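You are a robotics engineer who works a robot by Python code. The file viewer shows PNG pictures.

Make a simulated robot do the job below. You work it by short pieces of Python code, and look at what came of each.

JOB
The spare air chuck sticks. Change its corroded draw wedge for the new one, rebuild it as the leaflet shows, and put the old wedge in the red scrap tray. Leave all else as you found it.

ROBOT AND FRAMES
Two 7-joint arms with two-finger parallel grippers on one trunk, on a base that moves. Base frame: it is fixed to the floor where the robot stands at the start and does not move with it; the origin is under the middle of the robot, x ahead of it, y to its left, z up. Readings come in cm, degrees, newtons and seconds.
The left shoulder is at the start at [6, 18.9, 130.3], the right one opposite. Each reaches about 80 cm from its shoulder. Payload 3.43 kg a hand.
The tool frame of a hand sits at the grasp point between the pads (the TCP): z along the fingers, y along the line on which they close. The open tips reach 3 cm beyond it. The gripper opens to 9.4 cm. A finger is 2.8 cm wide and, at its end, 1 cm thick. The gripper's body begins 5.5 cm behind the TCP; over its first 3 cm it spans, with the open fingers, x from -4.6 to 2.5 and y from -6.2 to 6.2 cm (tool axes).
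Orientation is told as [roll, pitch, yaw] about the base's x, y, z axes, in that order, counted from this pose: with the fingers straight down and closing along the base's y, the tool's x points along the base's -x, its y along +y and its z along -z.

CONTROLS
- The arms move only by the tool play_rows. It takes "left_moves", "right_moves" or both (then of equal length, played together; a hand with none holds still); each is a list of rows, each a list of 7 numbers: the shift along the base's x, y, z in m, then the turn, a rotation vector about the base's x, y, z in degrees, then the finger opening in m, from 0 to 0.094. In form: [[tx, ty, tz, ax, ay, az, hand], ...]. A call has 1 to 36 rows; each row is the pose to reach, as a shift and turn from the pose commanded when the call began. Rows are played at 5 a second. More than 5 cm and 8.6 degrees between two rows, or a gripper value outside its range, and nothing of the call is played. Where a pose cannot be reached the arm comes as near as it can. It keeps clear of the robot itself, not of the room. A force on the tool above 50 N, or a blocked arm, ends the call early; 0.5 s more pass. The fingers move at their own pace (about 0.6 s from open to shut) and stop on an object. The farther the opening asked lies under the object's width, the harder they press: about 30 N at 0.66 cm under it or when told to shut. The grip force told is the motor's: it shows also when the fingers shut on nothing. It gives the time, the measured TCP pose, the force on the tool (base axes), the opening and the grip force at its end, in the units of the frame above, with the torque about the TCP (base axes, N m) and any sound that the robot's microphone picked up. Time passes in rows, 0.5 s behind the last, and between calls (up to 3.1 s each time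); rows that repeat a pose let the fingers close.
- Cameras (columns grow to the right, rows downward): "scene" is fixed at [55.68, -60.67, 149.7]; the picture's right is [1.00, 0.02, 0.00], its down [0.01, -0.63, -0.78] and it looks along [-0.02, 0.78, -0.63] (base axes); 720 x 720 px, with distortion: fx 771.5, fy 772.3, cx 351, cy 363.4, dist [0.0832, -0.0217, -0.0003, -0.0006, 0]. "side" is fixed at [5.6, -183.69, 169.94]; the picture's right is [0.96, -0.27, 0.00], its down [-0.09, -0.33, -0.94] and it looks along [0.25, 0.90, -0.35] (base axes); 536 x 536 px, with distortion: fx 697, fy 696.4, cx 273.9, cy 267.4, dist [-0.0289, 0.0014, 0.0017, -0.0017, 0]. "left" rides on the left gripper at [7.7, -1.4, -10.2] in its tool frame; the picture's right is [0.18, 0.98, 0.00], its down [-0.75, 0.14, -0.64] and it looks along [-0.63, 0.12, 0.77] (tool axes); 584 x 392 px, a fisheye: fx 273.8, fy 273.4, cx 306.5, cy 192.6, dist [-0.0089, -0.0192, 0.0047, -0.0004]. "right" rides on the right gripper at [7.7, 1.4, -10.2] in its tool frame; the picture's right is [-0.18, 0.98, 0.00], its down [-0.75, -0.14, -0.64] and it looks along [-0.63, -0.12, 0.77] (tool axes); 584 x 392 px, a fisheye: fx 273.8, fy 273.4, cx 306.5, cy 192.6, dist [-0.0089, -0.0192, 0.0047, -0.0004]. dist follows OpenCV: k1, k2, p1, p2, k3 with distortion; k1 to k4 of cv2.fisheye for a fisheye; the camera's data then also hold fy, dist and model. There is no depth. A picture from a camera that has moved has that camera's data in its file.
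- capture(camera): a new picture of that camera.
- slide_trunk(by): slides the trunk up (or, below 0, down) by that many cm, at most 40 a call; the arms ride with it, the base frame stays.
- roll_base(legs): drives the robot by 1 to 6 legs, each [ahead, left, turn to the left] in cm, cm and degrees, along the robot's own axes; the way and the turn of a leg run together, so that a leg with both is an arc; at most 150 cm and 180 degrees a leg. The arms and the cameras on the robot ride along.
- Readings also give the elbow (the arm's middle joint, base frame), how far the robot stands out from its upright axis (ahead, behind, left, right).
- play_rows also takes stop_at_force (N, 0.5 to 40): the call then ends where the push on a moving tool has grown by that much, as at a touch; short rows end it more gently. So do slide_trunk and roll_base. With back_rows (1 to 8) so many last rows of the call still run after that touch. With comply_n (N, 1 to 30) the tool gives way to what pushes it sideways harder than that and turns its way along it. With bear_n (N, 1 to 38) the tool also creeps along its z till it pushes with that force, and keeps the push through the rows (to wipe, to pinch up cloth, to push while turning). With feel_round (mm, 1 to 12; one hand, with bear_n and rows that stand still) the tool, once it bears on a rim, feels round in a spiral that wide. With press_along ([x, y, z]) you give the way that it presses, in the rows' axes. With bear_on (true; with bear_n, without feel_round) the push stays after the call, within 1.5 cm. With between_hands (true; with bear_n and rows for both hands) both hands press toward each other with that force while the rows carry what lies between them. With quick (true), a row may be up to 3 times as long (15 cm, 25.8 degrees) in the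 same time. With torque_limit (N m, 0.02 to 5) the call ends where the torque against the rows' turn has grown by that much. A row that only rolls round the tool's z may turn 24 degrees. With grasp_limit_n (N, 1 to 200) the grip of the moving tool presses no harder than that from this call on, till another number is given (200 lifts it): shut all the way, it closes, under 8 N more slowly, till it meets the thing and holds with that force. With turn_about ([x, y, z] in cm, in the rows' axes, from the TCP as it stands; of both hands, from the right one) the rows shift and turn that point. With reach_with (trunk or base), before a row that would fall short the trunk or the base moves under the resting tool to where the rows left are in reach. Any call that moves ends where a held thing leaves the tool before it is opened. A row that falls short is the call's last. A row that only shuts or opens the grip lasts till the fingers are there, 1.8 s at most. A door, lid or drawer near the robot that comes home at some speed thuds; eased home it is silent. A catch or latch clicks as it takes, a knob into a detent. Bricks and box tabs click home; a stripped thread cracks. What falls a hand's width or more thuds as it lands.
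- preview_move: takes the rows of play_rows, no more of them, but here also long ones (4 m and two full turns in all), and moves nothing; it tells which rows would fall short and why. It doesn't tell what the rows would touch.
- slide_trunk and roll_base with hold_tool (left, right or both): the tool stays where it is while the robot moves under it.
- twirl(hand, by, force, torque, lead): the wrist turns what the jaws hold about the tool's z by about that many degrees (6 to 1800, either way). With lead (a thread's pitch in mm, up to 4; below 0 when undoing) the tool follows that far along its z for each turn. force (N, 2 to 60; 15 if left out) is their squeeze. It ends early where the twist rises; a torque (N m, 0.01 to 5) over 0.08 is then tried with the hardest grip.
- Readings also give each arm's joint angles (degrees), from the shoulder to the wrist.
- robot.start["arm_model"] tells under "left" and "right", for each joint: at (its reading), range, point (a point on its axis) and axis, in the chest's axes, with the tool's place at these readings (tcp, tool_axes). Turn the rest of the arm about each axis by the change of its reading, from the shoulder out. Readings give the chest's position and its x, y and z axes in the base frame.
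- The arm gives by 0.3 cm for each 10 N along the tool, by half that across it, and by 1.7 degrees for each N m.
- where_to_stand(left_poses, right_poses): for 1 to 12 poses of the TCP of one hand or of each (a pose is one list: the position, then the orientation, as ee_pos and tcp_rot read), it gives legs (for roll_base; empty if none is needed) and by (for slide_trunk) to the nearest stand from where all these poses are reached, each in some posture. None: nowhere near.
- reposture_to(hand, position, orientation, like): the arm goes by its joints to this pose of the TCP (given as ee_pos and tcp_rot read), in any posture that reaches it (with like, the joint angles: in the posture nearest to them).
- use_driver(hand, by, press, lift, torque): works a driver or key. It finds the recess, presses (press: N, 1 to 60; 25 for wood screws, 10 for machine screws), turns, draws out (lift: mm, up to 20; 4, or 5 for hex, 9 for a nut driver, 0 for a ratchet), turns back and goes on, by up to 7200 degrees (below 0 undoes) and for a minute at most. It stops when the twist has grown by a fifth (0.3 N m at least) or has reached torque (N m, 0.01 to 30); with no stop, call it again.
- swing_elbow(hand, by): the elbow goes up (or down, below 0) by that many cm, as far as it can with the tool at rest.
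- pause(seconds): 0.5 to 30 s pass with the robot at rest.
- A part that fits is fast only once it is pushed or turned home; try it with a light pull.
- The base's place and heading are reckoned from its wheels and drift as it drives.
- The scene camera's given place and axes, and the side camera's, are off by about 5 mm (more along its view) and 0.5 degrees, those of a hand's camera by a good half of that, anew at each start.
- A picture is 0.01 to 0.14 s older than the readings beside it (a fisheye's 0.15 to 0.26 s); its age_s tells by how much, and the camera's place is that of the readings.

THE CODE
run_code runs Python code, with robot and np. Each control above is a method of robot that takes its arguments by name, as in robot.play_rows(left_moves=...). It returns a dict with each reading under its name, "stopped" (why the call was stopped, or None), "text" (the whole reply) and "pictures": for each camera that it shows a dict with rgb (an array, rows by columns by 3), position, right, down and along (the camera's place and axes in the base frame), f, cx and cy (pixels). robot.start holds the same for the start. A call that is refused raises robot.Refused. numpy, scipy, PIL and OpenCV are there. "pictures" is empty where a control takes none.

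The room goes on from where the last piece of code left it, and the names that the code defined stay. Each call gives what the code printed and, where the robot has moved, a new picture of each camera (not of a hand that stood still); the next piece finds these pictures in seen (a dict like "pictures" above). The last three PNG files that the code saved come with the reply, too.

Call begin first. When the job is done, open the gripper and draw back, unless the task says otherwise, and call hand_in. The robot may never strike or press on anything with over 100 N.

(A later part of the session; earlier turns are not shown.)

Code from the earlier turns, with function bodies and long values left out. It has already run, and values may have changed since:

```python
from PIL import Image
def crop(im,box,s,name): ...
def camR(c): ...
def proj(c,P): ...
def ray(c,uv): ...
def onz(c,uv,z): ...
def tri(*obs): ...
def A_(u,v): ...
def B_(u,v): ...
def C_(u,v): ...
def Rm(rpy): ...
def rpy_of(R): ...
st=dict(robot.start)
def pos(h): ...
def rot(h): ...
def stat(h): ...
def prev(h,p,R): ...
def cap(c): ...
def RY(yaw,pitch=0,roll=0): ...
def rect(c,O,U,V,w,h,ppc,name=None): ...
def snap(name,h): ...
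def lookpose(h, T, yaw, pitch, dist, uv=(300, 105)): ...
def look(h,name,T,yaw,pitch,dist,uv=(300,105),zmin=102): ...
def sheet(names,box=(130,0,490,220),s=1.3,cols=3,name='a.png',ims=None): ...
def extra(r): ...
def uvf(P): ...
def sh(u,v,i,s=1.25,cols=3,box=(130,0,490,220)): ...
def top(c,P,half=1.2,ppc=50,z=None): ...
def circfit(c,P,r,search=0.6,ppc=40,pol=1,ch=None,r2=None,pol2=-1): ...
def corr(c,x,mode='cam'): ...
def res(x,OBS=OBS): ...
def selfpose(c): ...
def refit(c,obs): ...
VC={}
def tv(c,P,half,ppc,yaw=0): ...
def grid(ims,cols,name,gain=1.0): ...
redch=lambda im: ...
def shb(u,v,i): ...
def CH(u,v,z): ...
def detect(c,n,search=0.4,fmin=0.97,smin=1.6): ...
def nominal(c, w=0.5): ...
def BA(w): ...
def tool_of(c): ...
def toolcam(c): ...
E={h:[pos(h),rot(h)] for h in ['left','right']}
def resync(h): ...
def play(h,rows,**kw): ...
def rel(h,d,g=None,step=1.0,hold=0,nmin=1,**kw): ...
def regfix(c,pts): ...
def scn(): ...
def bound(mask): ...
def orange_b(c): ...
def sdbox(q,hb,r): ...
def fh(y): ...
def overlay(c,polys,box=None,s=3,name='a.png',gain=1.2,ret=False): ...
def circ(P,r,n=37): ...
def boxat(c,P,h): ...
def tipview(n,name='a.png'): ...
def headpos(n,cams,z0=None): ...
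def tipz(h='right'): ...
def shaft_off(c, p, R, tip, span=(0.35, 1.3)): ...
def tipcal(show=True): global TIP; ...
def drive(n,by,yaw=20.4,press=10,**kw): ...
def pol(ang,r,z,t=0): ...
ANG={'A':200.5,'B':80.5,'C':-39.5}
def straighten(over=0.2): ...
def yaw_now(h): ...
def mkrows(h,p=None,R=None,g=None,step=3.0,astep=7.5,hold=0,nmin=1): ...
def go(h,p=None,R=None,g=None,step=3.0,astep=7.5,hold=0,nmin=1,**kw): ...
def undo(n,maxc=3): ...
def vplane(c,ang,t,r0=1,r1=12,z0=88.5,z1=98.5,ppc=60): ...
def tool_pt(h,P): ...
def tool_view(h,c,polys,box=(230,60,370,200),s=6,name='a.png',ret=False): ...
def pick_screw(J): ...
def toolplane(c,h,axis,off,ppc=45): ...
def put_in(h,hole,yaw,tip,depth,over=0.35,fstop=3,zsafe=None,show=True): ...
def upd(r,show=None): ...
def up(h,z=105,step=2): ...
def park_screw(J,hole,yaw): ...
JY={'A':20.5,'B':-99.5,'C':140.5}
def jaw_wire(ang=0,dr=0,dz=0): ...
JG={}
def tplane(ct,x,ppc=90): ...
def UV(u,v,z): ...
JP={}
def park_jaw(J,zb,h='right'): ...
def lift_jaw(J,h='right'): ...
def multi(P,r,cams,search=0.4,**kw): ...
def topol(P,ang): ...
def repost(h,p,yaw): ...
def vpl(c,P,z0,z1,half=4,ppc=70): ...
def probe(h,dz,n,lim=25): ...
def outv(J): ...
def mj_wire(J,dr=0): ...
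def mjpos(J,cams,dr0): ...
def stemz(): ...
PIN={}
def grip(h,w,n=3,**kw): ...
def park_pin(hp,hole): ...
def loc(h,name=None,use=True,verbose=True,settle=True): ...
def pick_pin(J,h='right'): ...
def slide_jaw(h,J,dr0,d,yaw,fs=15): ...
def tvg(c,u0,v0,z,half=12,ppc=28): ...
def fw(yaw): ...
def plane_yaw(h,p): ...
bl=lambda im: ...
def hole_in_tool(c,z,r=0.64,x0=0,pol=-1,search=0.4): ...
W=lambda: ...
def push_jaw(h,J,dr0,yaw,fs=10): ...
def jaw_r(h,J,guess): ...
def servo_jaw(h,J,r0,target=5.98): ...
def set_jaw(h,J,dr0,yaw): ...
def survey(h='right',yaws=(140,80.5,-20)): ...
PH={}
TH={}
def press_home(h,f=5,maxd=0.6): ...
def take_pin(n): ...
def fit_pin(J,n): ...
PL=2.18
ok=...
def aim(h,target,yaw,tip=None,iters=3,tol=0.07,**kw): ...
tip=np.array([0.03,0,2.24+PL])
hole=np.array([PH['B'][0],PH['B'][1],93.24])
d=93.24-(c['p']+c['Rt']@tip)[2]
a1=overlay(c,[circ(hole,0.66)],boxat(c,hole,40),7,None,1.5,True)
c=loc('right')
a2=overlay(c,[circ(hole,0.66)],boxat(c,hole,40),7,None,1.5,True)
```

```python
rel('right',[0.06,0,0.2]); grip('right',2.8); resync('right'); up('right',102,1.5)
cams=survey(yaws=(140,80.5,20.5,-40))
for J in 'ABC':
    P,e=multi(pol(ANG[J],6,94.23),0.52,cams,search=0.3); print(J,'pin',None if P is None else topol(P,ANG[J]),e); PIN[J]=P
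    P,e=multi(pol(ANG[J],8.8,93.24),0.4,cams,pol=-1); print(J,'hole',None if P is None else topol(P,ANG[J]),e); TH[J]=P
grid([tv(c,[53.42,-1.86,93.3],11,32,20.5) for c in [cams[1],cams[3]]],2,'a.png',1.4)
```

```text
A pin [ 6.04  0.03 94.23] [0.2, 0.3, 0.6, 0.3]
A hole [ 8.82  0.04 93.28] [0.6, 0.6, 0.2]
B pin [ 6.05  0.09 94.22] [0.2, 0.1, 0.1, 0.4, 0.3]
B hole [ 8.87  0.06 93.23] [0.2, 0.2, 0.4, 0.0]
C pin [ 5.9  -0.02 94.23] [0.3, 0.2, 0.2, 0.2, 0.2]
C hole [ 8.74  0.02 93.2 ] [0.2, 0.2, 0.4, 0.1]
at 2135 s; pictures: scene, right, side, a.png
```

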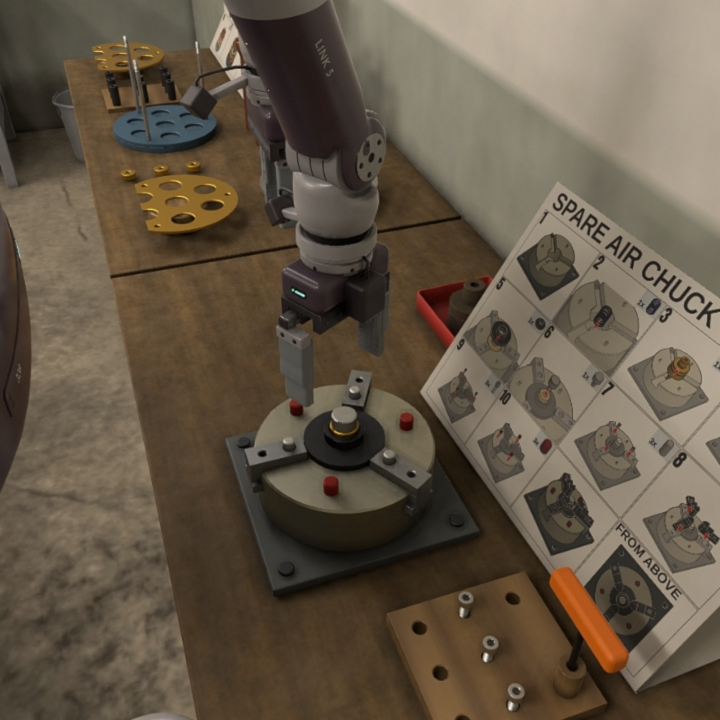

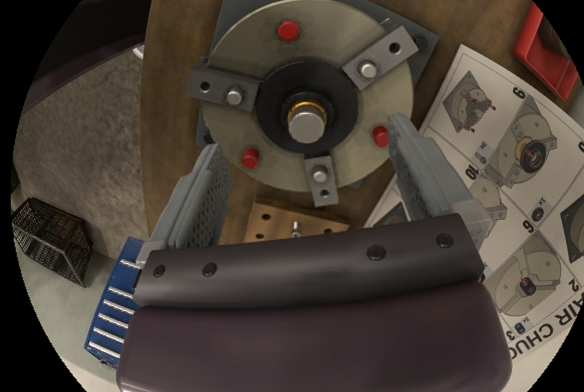

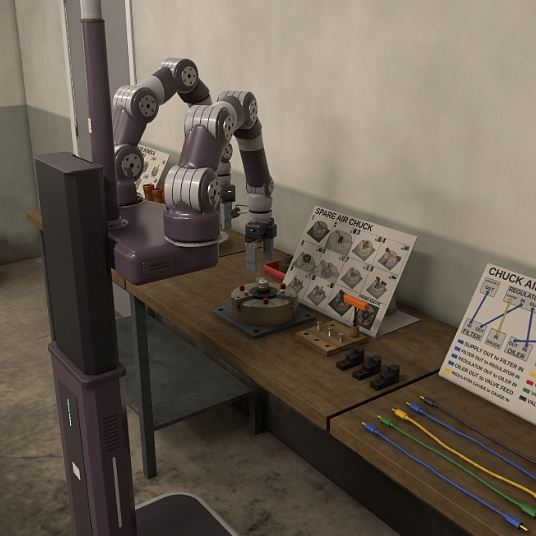

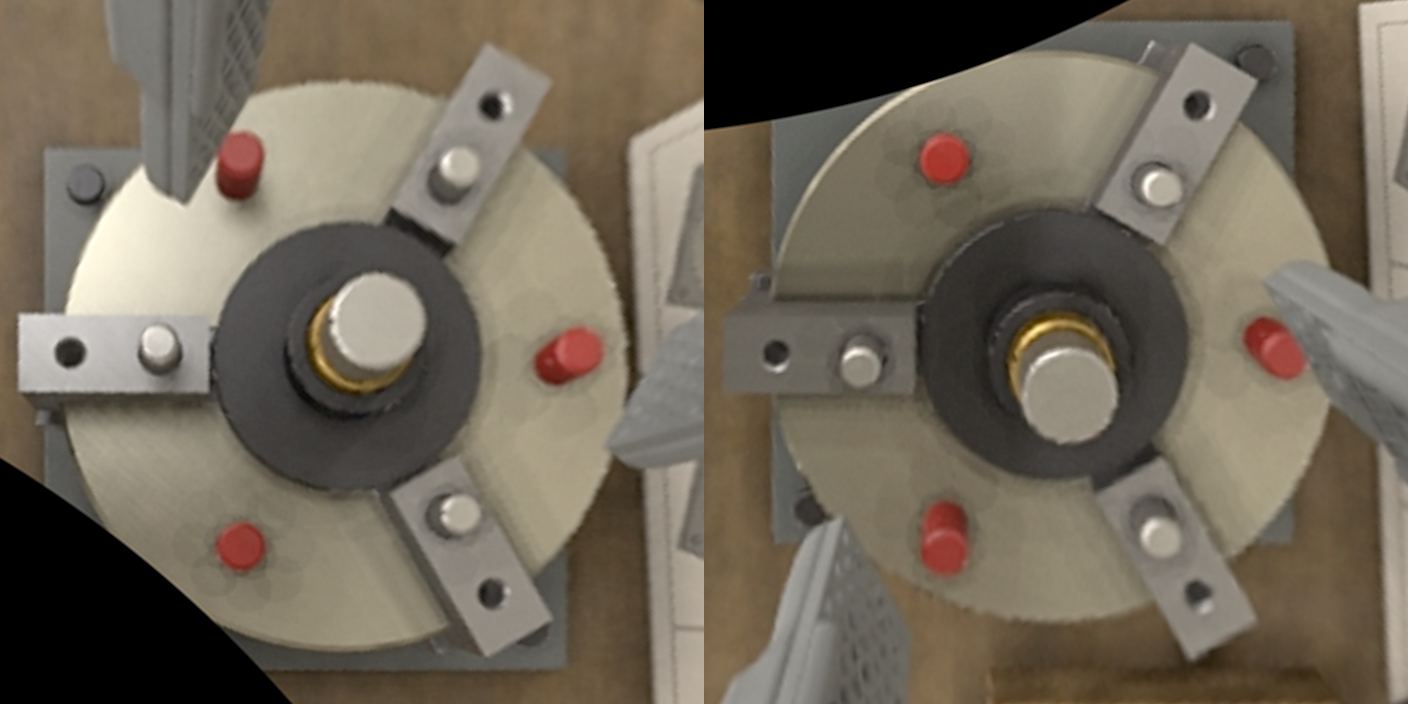

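```python
def jaw_tool_wire(x,zb,y=0):
    # x: screw hole, zb: jaw underside, in the tool frame
    prof=[(10.3,93.3),(10.3,94.65),(7.3,94.65),(7.3,95.85),(4.8,95.85),(4.8,97.05),(3.2,97.05)]
    f_=lambda r,z,t:[x+r-8.8,y+t,zb-(z-93.3)]
    L=[[f_(r,z,t) for r,z in prof] for t in(-1.3,1.3)]+[[f_(r,z,-1.3),f_(r,z,1.3)] for r,z in prof[:-1]]+[circ(f_(8.8,94.65,0),0.45)]
    return [np.array(l) for l in L]
def take_jaw(J):
    h='right'; p0,R0_=JP[J]; zb0=JG[J][0][2]-93.3; x0=((pol(ANG[J],8.8,93.3)-JG[J][0])@JG[J][1])[0]
    holeP=p0+R0_@[x0,0,zb0-1.35]; holeP[2]=84.89+1.35
    up(h,105); go(h,UV(50,-40,105),[0,0,20.4]); T=holeP+fw(20.4)*3.0; T[2]=84.89+4.55
    go(h,[T[0],T[1],100],[0,0,20.4],g=4.2); go(h,T+[0,0,3],step=2); c=loc(h,verbose=False)
    Q,s,f=circfit(c,holeP,0.45,search=0.5,pol=-1); print('hole seen',Q-holeP,round(f,2))
    if f>0.8: T[:2]+=(Q-holeP)[:2]
    E[h][0]=c['p'].copy(); r=go(h,T,[0,0,20.4],step=0.6,stop_at_force=4)
    if r['stopped']: stat(h); return
    grip(h,0); c=loc(h,verbose=False); zb=c['p'][2]-84.89; print('w',st['right_grip_width'],st['right_mean force'],'zb',zb,'tilt',rpy_of(c['Rt']))
    rel(h,[0,0,1.5],step=0.3,stop_at_force=12); up(h,105,1.5); go(h,UV(50,-40,105),[0,0,20.4],step=2.5)
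    T=pol(ANG[J],5.8,103); go(h,T,[0,0,JY[J]],step=2.5,astep=6); c=loc(h,'jh'+J,verbose=False)
    Ht,f=hole_in_tool(c,zb-1.35,0.45,x0=3.0); H0,f0=hole_in_tool(VC['jl'+J],zb0-1.35,0.45,x0=x0); print('hole in tool',Ht,round(f,2),'| before',H0,round(f0,2),x0)
    grid([tool_view(h,k,jaw_tool_wire(q[0],z_),(235,45,365,215),5,None,True) for k,q,z_ in [(VC['jl'+J],[x0],zb0),(c,Ht,zb)]],2,'b.png',1.3)
    return Ht,zb
Ht,zb=take_jaw('A')
```

```text
hole seen [-0.03  0.02  0.  ] 1.0
w 2.57 [-0.24, -0.35, -0.11] zb 4.530898355785283 tilt [ 0.05  0.1  20.54]
hole in tool [2.67 0.07 3.18] 0.48 | before [2.55 0.27 3.1 ] 0.31 2.9719859928260917
at 2156 s; pictures: scene, right, side, b.png
```

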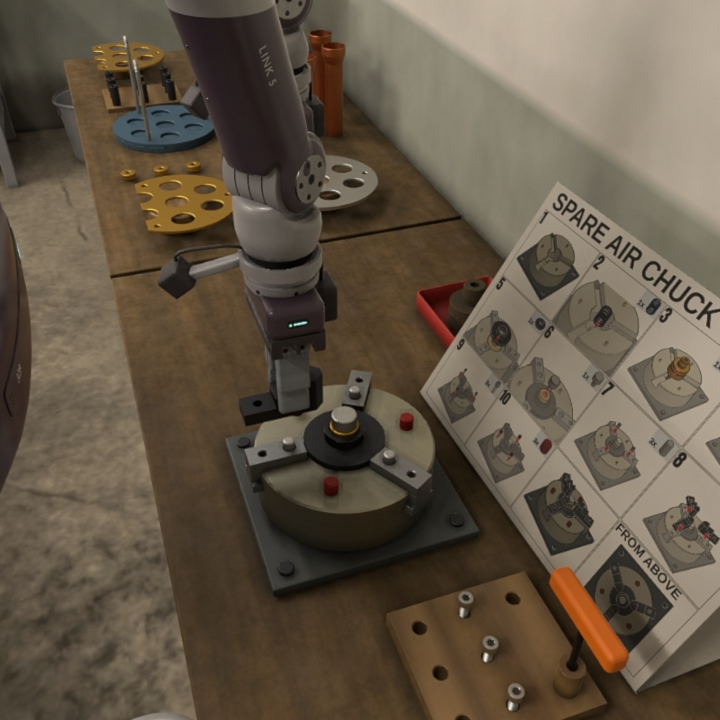

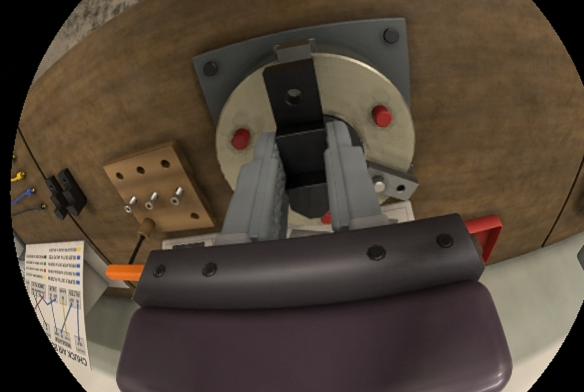

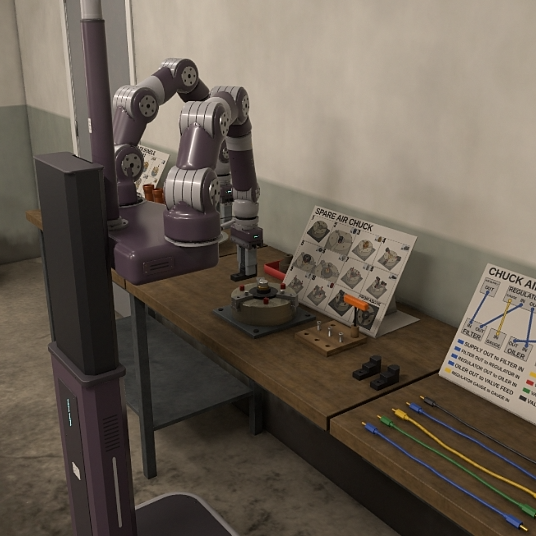

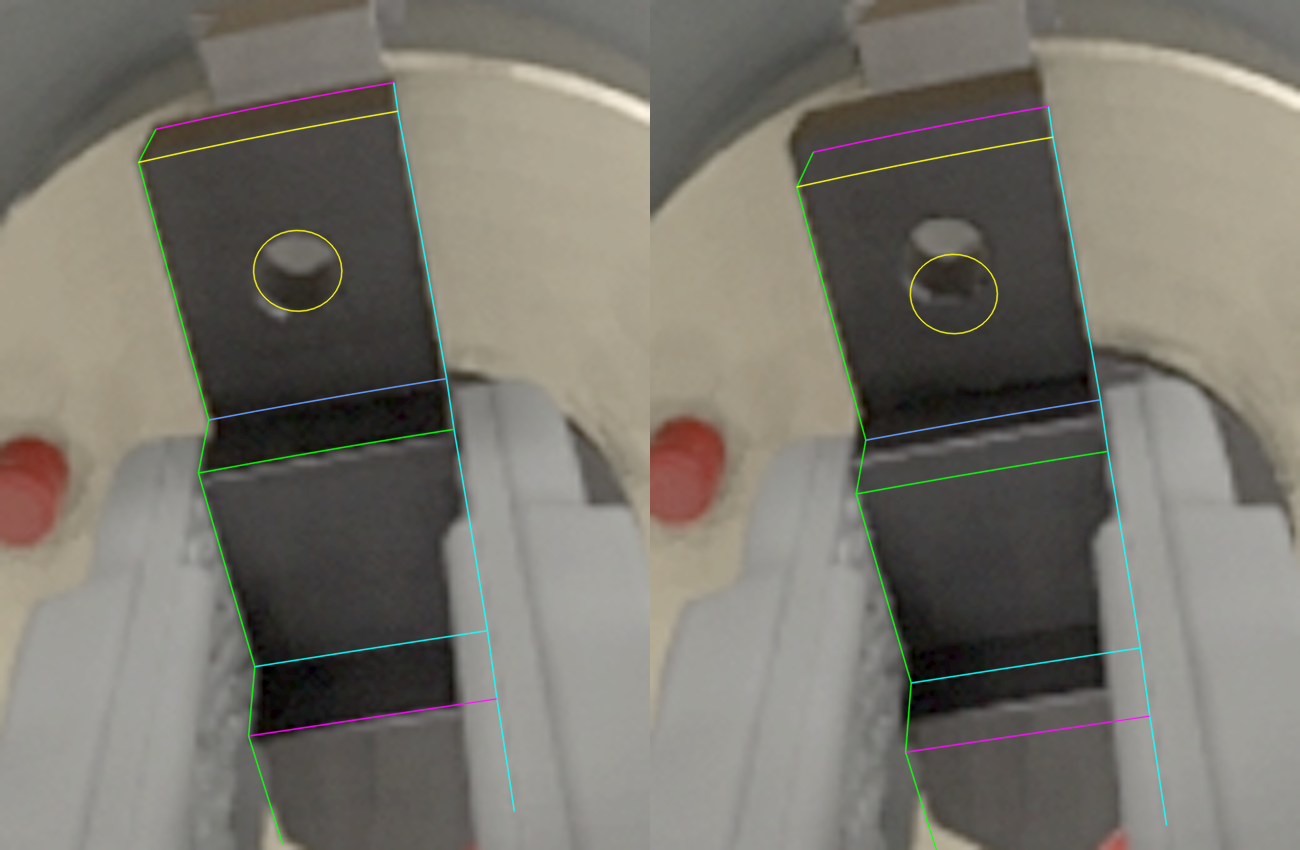

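```python
import inspect, time
h='right'; J='A'
tipA=np.array([0.25,0,4.53]); yaw=JY[J]
T=PIN[J]-RY(yaw)@tipA; print(T)
go(h,T+[0,0,2],[0,0,yaw],step=1.5,stop_at_force=5)
c=aim(h,PIN[J]+[0,0,0.4],yaw,tipA,step=0.7,tol=0.045,iters=4)
c=loc(h)
W=[np.array([c['p']+c['Rt']@q for q in l]) for l in jaw_tool_wire(3.05,4.53)]
i1=overlay(c,W+[circ(TH[J],0.4)],(200,20,400,260),4,None,1.4,True)
s=scn()
i2=overlay(s,W+[circ(TH[J],0.4),circ(PIN[J],0.4)],boxat(s,PIN[J],60),8,None,1.4,True)
Image.fromarray(i1).save('a.png'); Image.fromarray(i2).save('b.png')
stat(h)
```

```text
[48.01 -3.91 98.76]
  aim err [-0.02 -0.03  0.06] tilt [-0.03  0.15 20.54] n 4 it 0
loc right [48.04 -3.88 99.1 ] [-0.03  0.14 20.53] d(est) [-0. -0.  0.] d(read) [-0.06  0.08  0.08] ['L0', 'L1', 'pAB', 'pAC'] res 0.09
right p [48.1  -3.96 99.02] r [0.0, 0.2, 20.5] F [-0.7, 1.1, -4.3] M [-0.01, 0.01, 0.02] w 2.57 gf 29.7 t 2159.6
at 2160 s; pictures: scene, right, side, a.png, b.png
```

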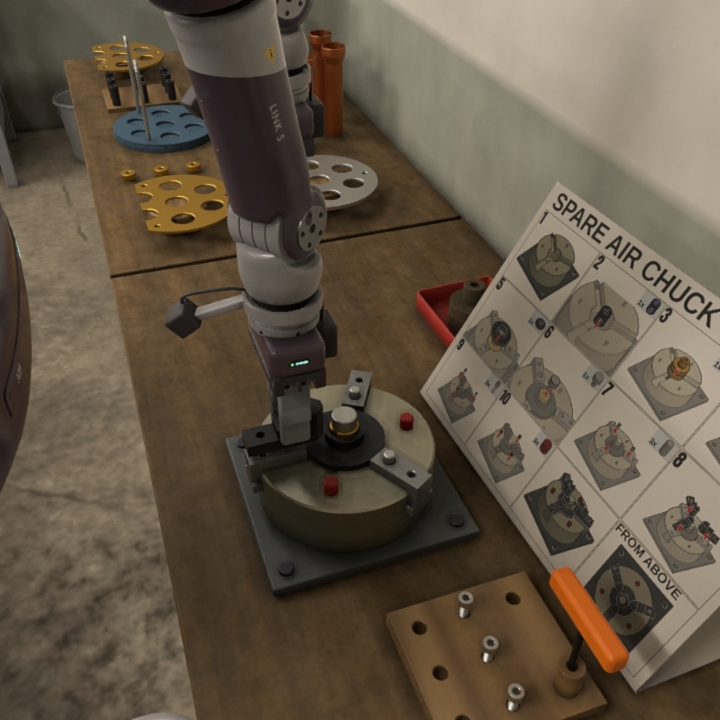

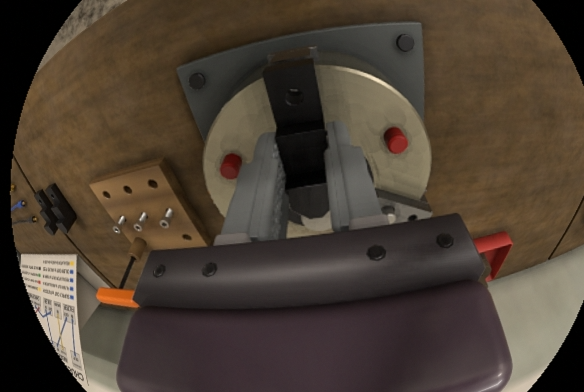

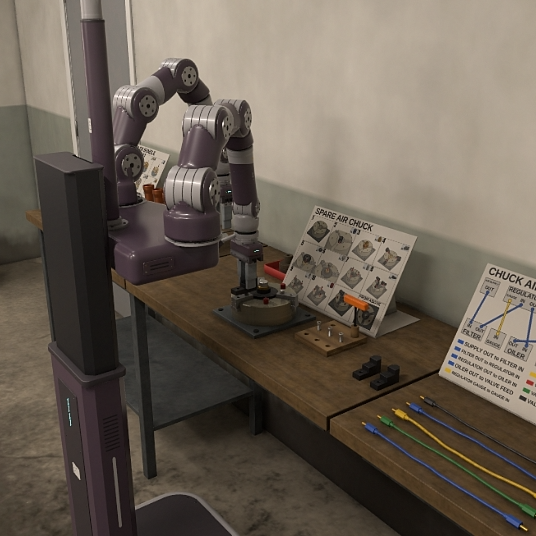

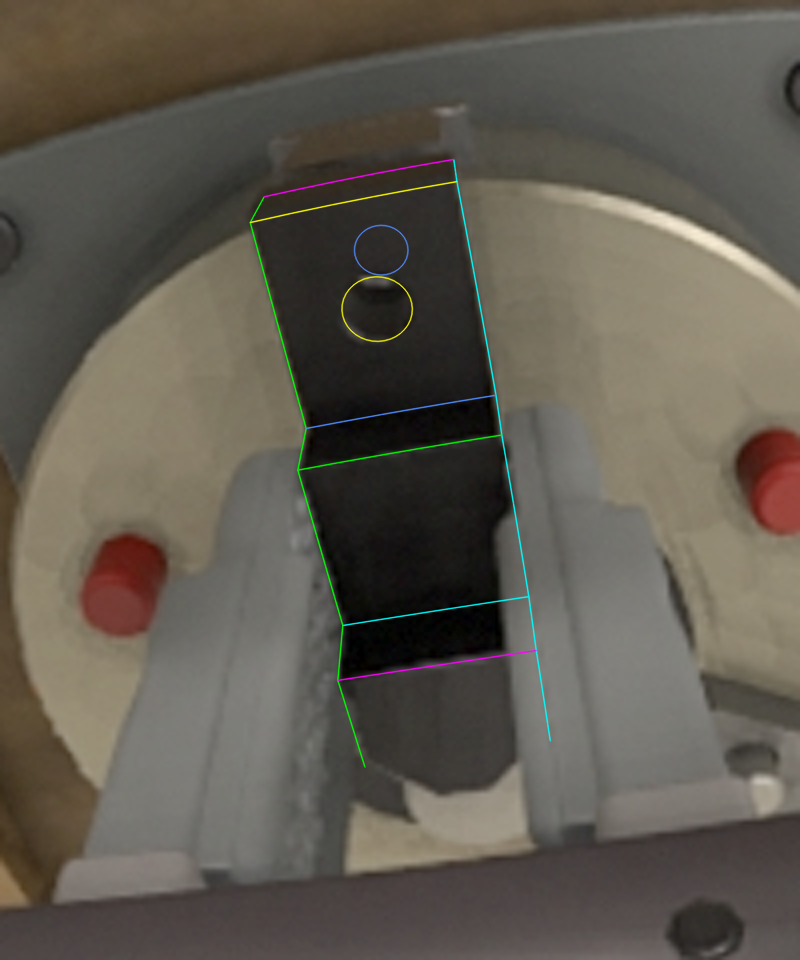

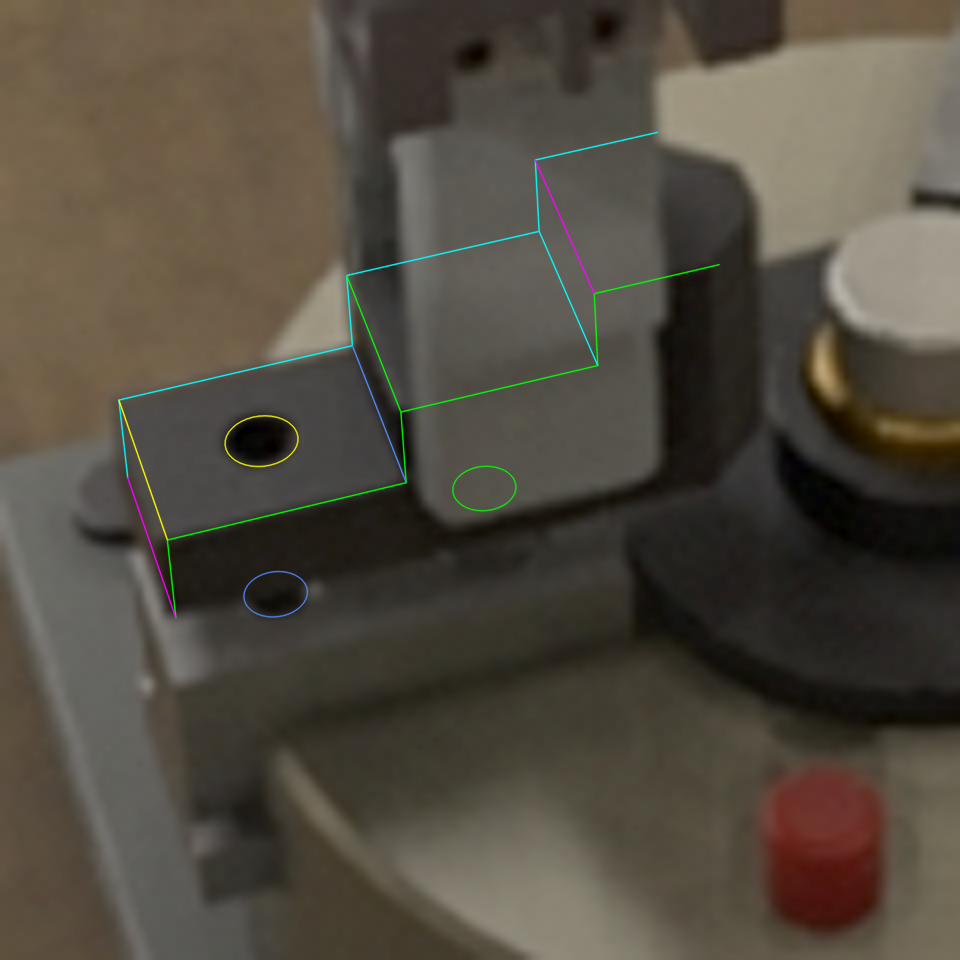

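```python
r=rel(h,[0,0,-1.35],step=0.15,stop_at_force=5); stat(h); c=loc(h)
print('underside z',(c['p']+c['Rt']@tipA), r['stopped'])
W=[np.array([c['p']+c['Rt']@q for q in l]) for l in jaw_tool_wire(3.05,4.53)]
s=scn()
i1=overlay(c,W+[circ(TH[J],0.4)],(200,20,400,260),4,'a.png',1.4,True)
i2=overlay(s,W+[circ(TH[J],0.4),circ(PIN[J],0.4)],boxat(s,PIN[J],60),8,'b.png',1.4,True)
```

```text
STOP: stopped in row 9 (right hand): t
right p [47.96 -3.91 97.95] r [-0.1, 0.1, 20.5] F [0.8, -0.5, -3.6] M [0.0, -0.02, 0.02] w 2.57 gf 29.8 t 2162.2
loc right [48.01 -3.89 97.92] [-0.09  0.1  20.53] d(est) [ 0.05  0.02 -0.03] d(read) [ 0.05  0.02 -0.03] ['L0', 'pAB', 'pAC'] res 0.04
underside z [47.78 -3.98 93.39] stopped in row 9 (right hand): the force on the tool changed by as much as was asked; the commanded pose now lies on the row's line, as far along as the tool got
at 2163 s; pictures: scene, right, side, a.png, b.png
```

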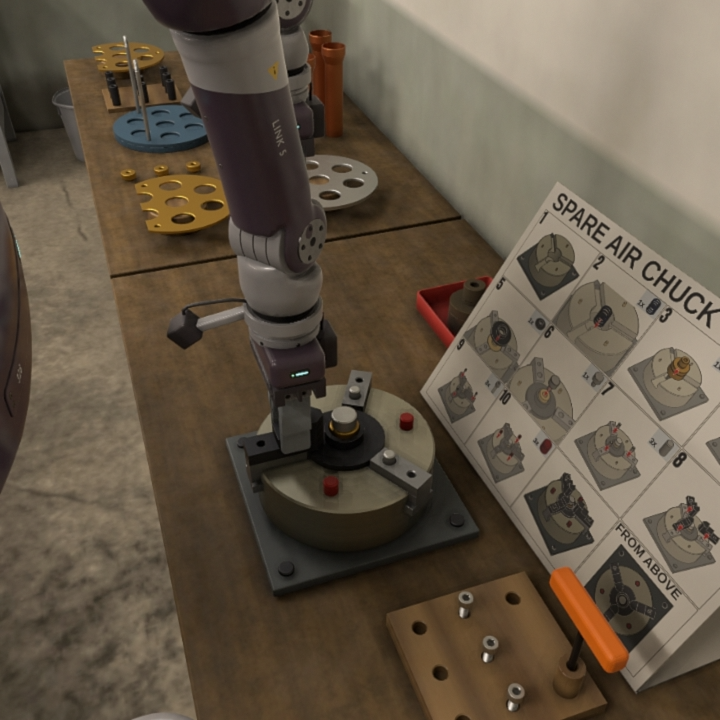

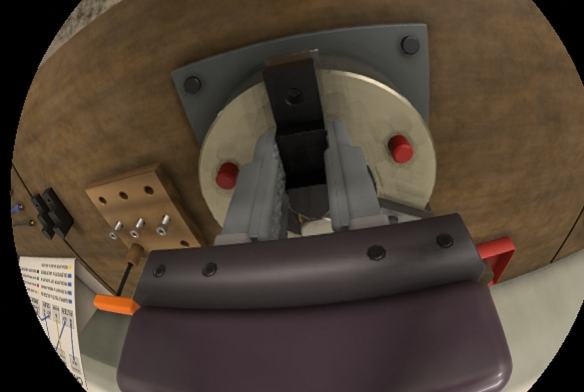

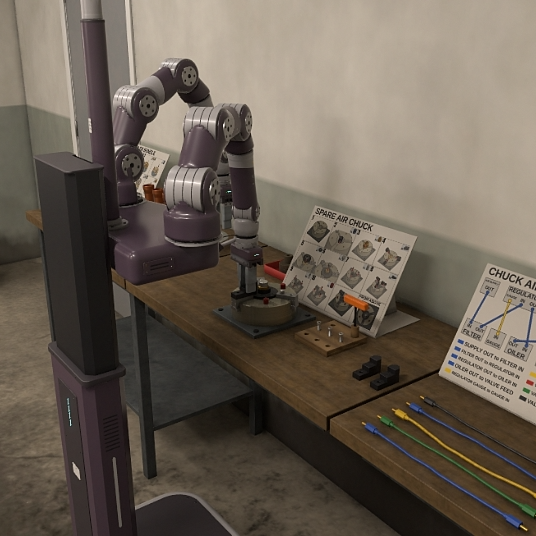

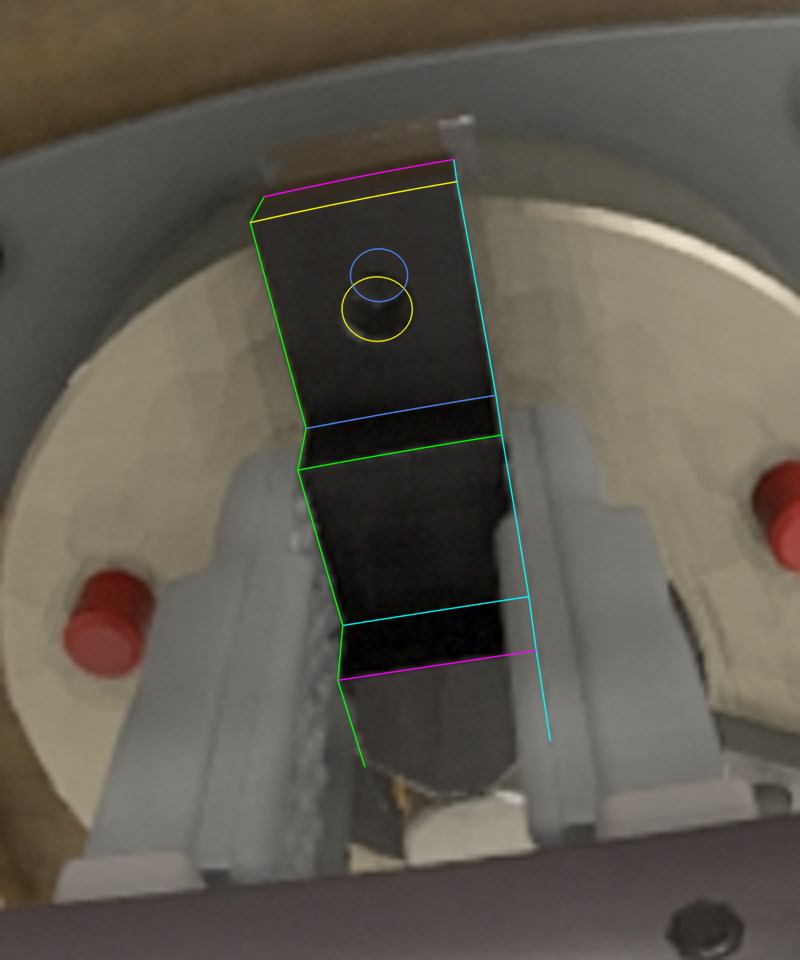

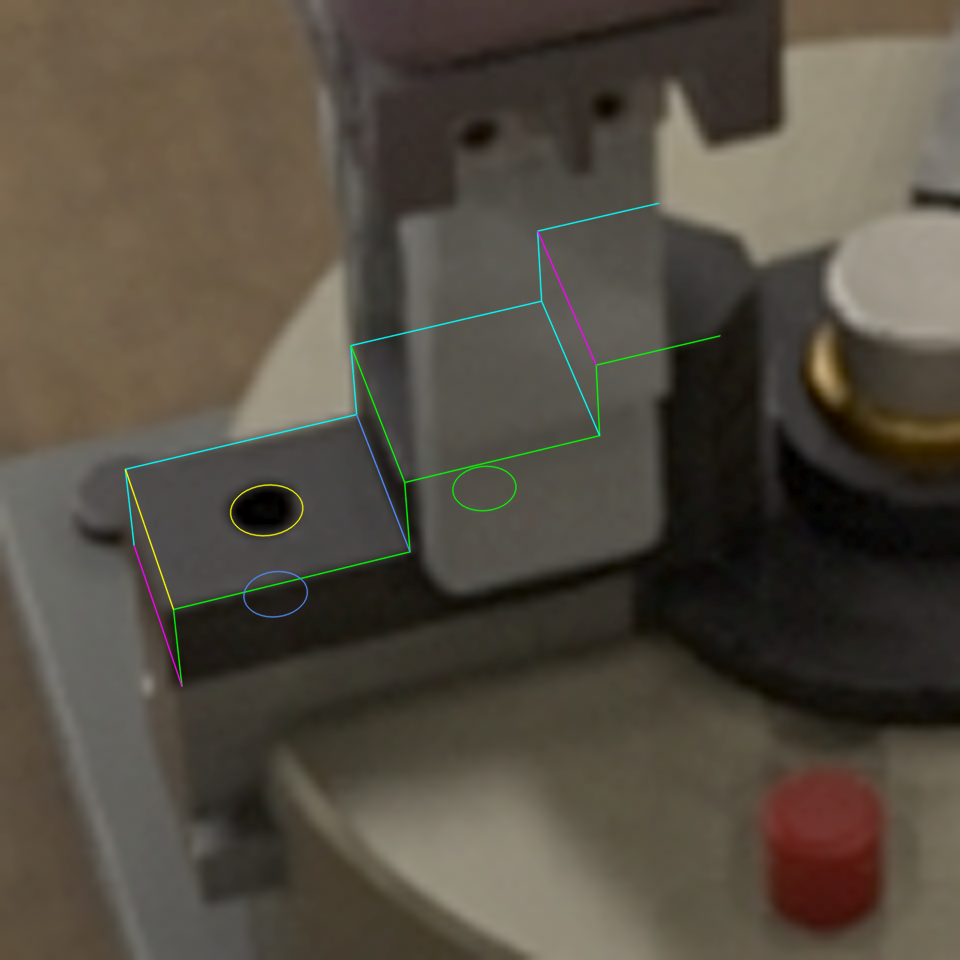

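```python
c=press_home(h,f=5,maxd=0.6); print('underside',c['p']+c['Rt']@tipA, topol(c['p']+c['Rt']@[3.05,0,4.53],ANG['A'])); stat(h)
grip(h,4.2); stat(h); resync(h)
rel(h,[0,0,5.5],step=1.0); c=loc(h)
s=scn()
i1=overlay(c,jaw_wire(ANG['A']),(200,20,400,260),4,'a.png',1.4,True)
i2=overlay(s,jaw_wire(ANG['A']),boxat(s,PIN[J],60),8,'b.png',1.4,True)
```

```text
pressed [0.92, -1.02, 5.53] [48.03 -3.86 97.91]
underside [47.79 -3.95 93.38] [ 8.8  -0.01 93.39]
right p [47.98 -3.88 97.95] r [0.0, 0.1, 20.5] F [0.2, -0.7, 1.3] M [0.01, -0.08, 0.01] w 2.57 gf 29.8 t 2164.9
right p [48.1  -3.83 97.78] r [-0.1, 0.2, 20.5] F [0.6, 0.1, 0.4] M [-0.01, 0.03, 0.01] w 4.19 gf 0.0 t 2167.5
loc right [ 48.12  -4.01 103.15] [-0.14  0.16 20.53] d(est) [ 0.02 -0.18 -0.13] d(read) [-0.06  0.06 -0.  ] ['K', 'L0', 'L1', 'L2', 'hS0', 'hS1', 'knob', 'pAB', 'pBC'] res 0.10
at 2170 s; pictures: scene, right, side, a.png, b.png
```

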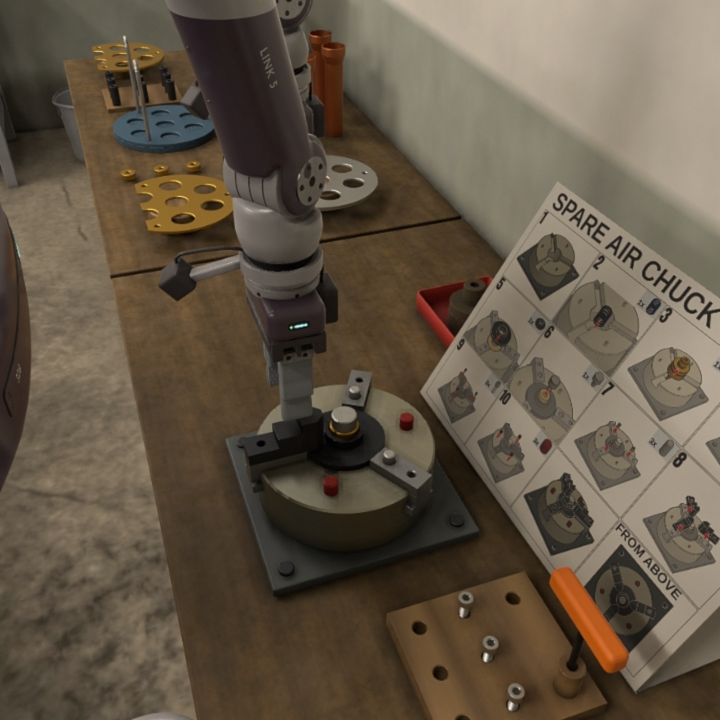

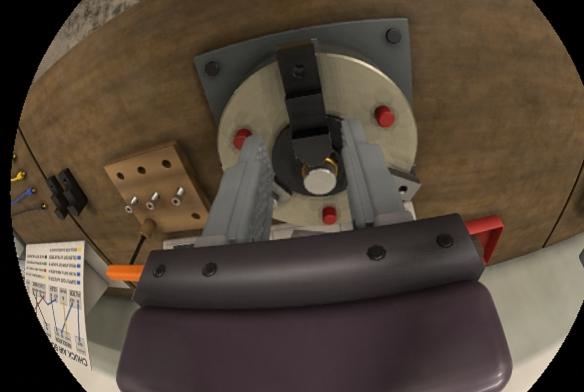

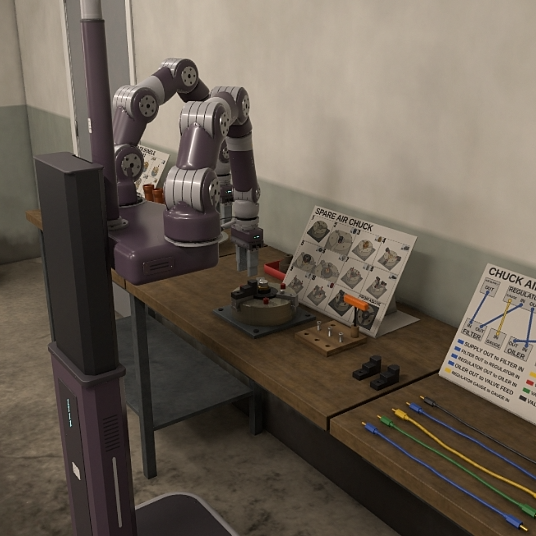

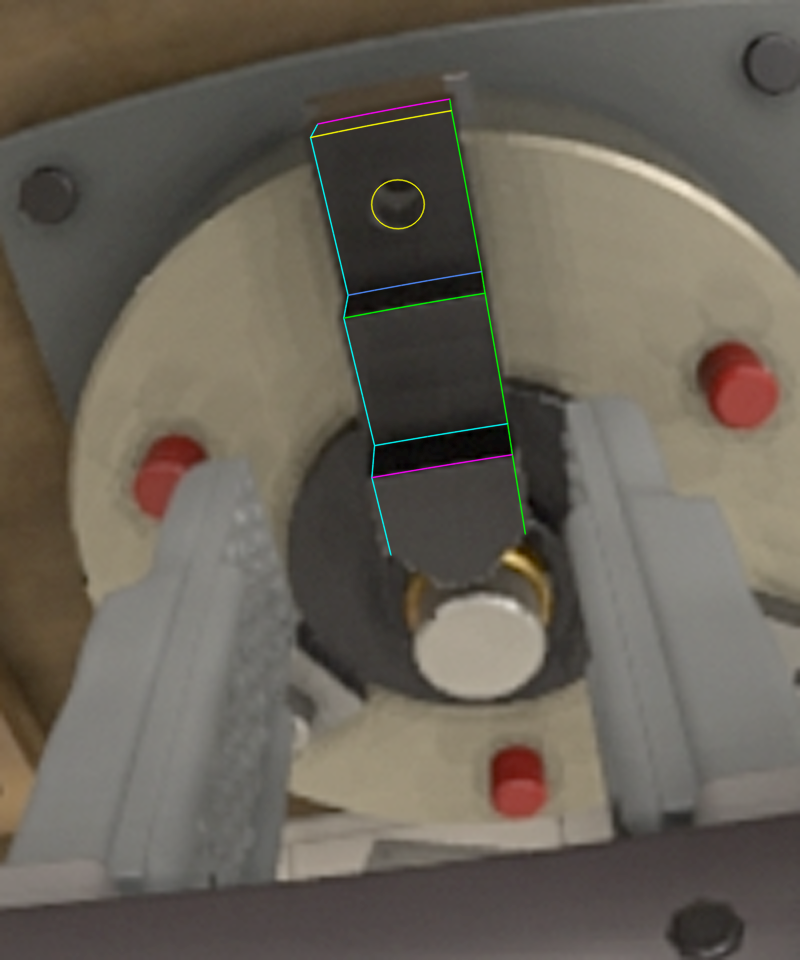

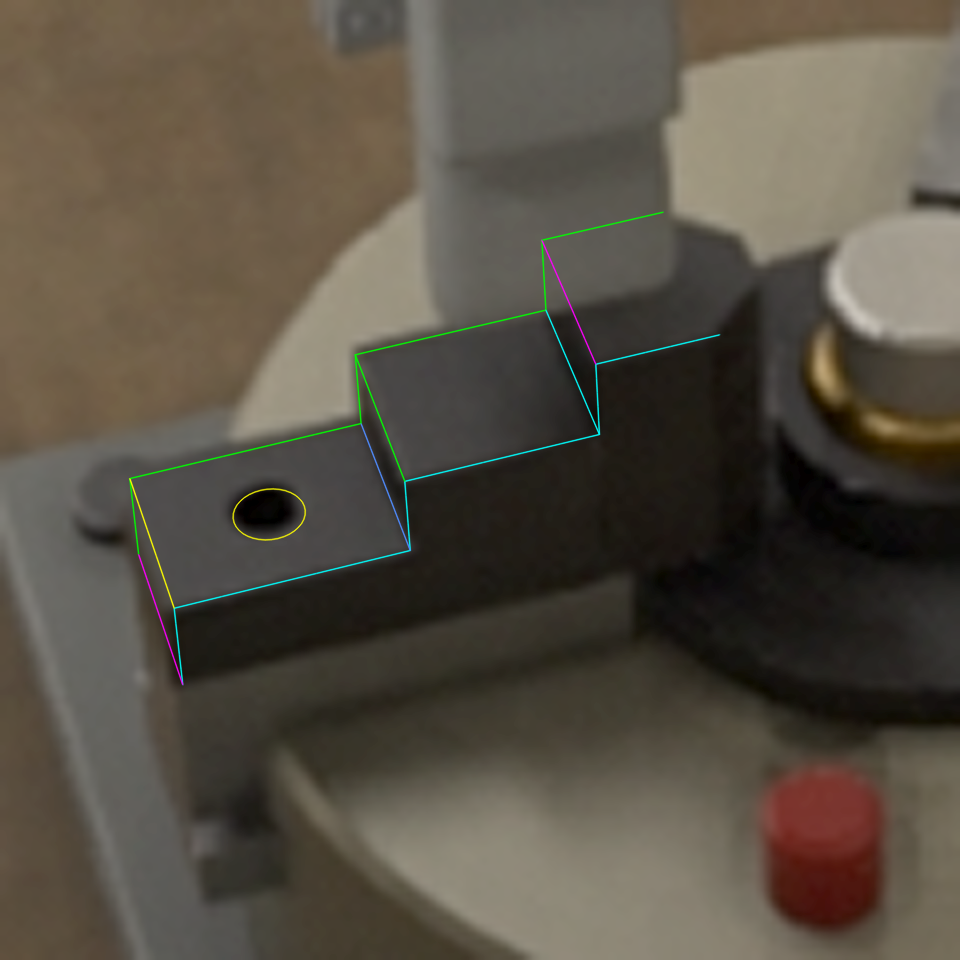

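```python
s=scn(); s0=dict(s); s0['rgb']=robot.start['pictures']['scene']['rgb']
bx=boxat(s,PIN['A'],60)
grid([overlay(k,jaw_wire(ANG['A']),bx,6,None,1.6,True) for k in (s0,s)],2,'c.png')
res=take_jaw('B'); print(res)
Ht,zb=res
c=loc('right')
tool_view('right',c,jaw_tool_wire(3.05,zb),(235,45,365,215),6,'a.png')
```

```text
hole seen [ 0.04 -0.02  0.  ] 1.0
w 2.6 [-0.7, -0.07, 0.29] zb 4.536835438284214 tilt [-0.01  0.28 20.4 ]
hole in tool [ 2.59 -0.14  3.19] 0.56 | before [ 2.86 -0.43  3.05] 0.6 3.146225399828739
(array([ 2.59, -0.14,  3.19]), np.float64(4.536835438284214))
loc right [ 54.58   3.94 103.07] [ -0.04  -0.2  -99.69] d(est) [-0.01 -0.02 -0.01] d(read) [-0.01 -0.01  0.05] ['K', 'pAB', 'pAC', 'pBC'] res 0.35
at 2193 s; pictures: scene, right, side, c.png, b.png, a.png
```

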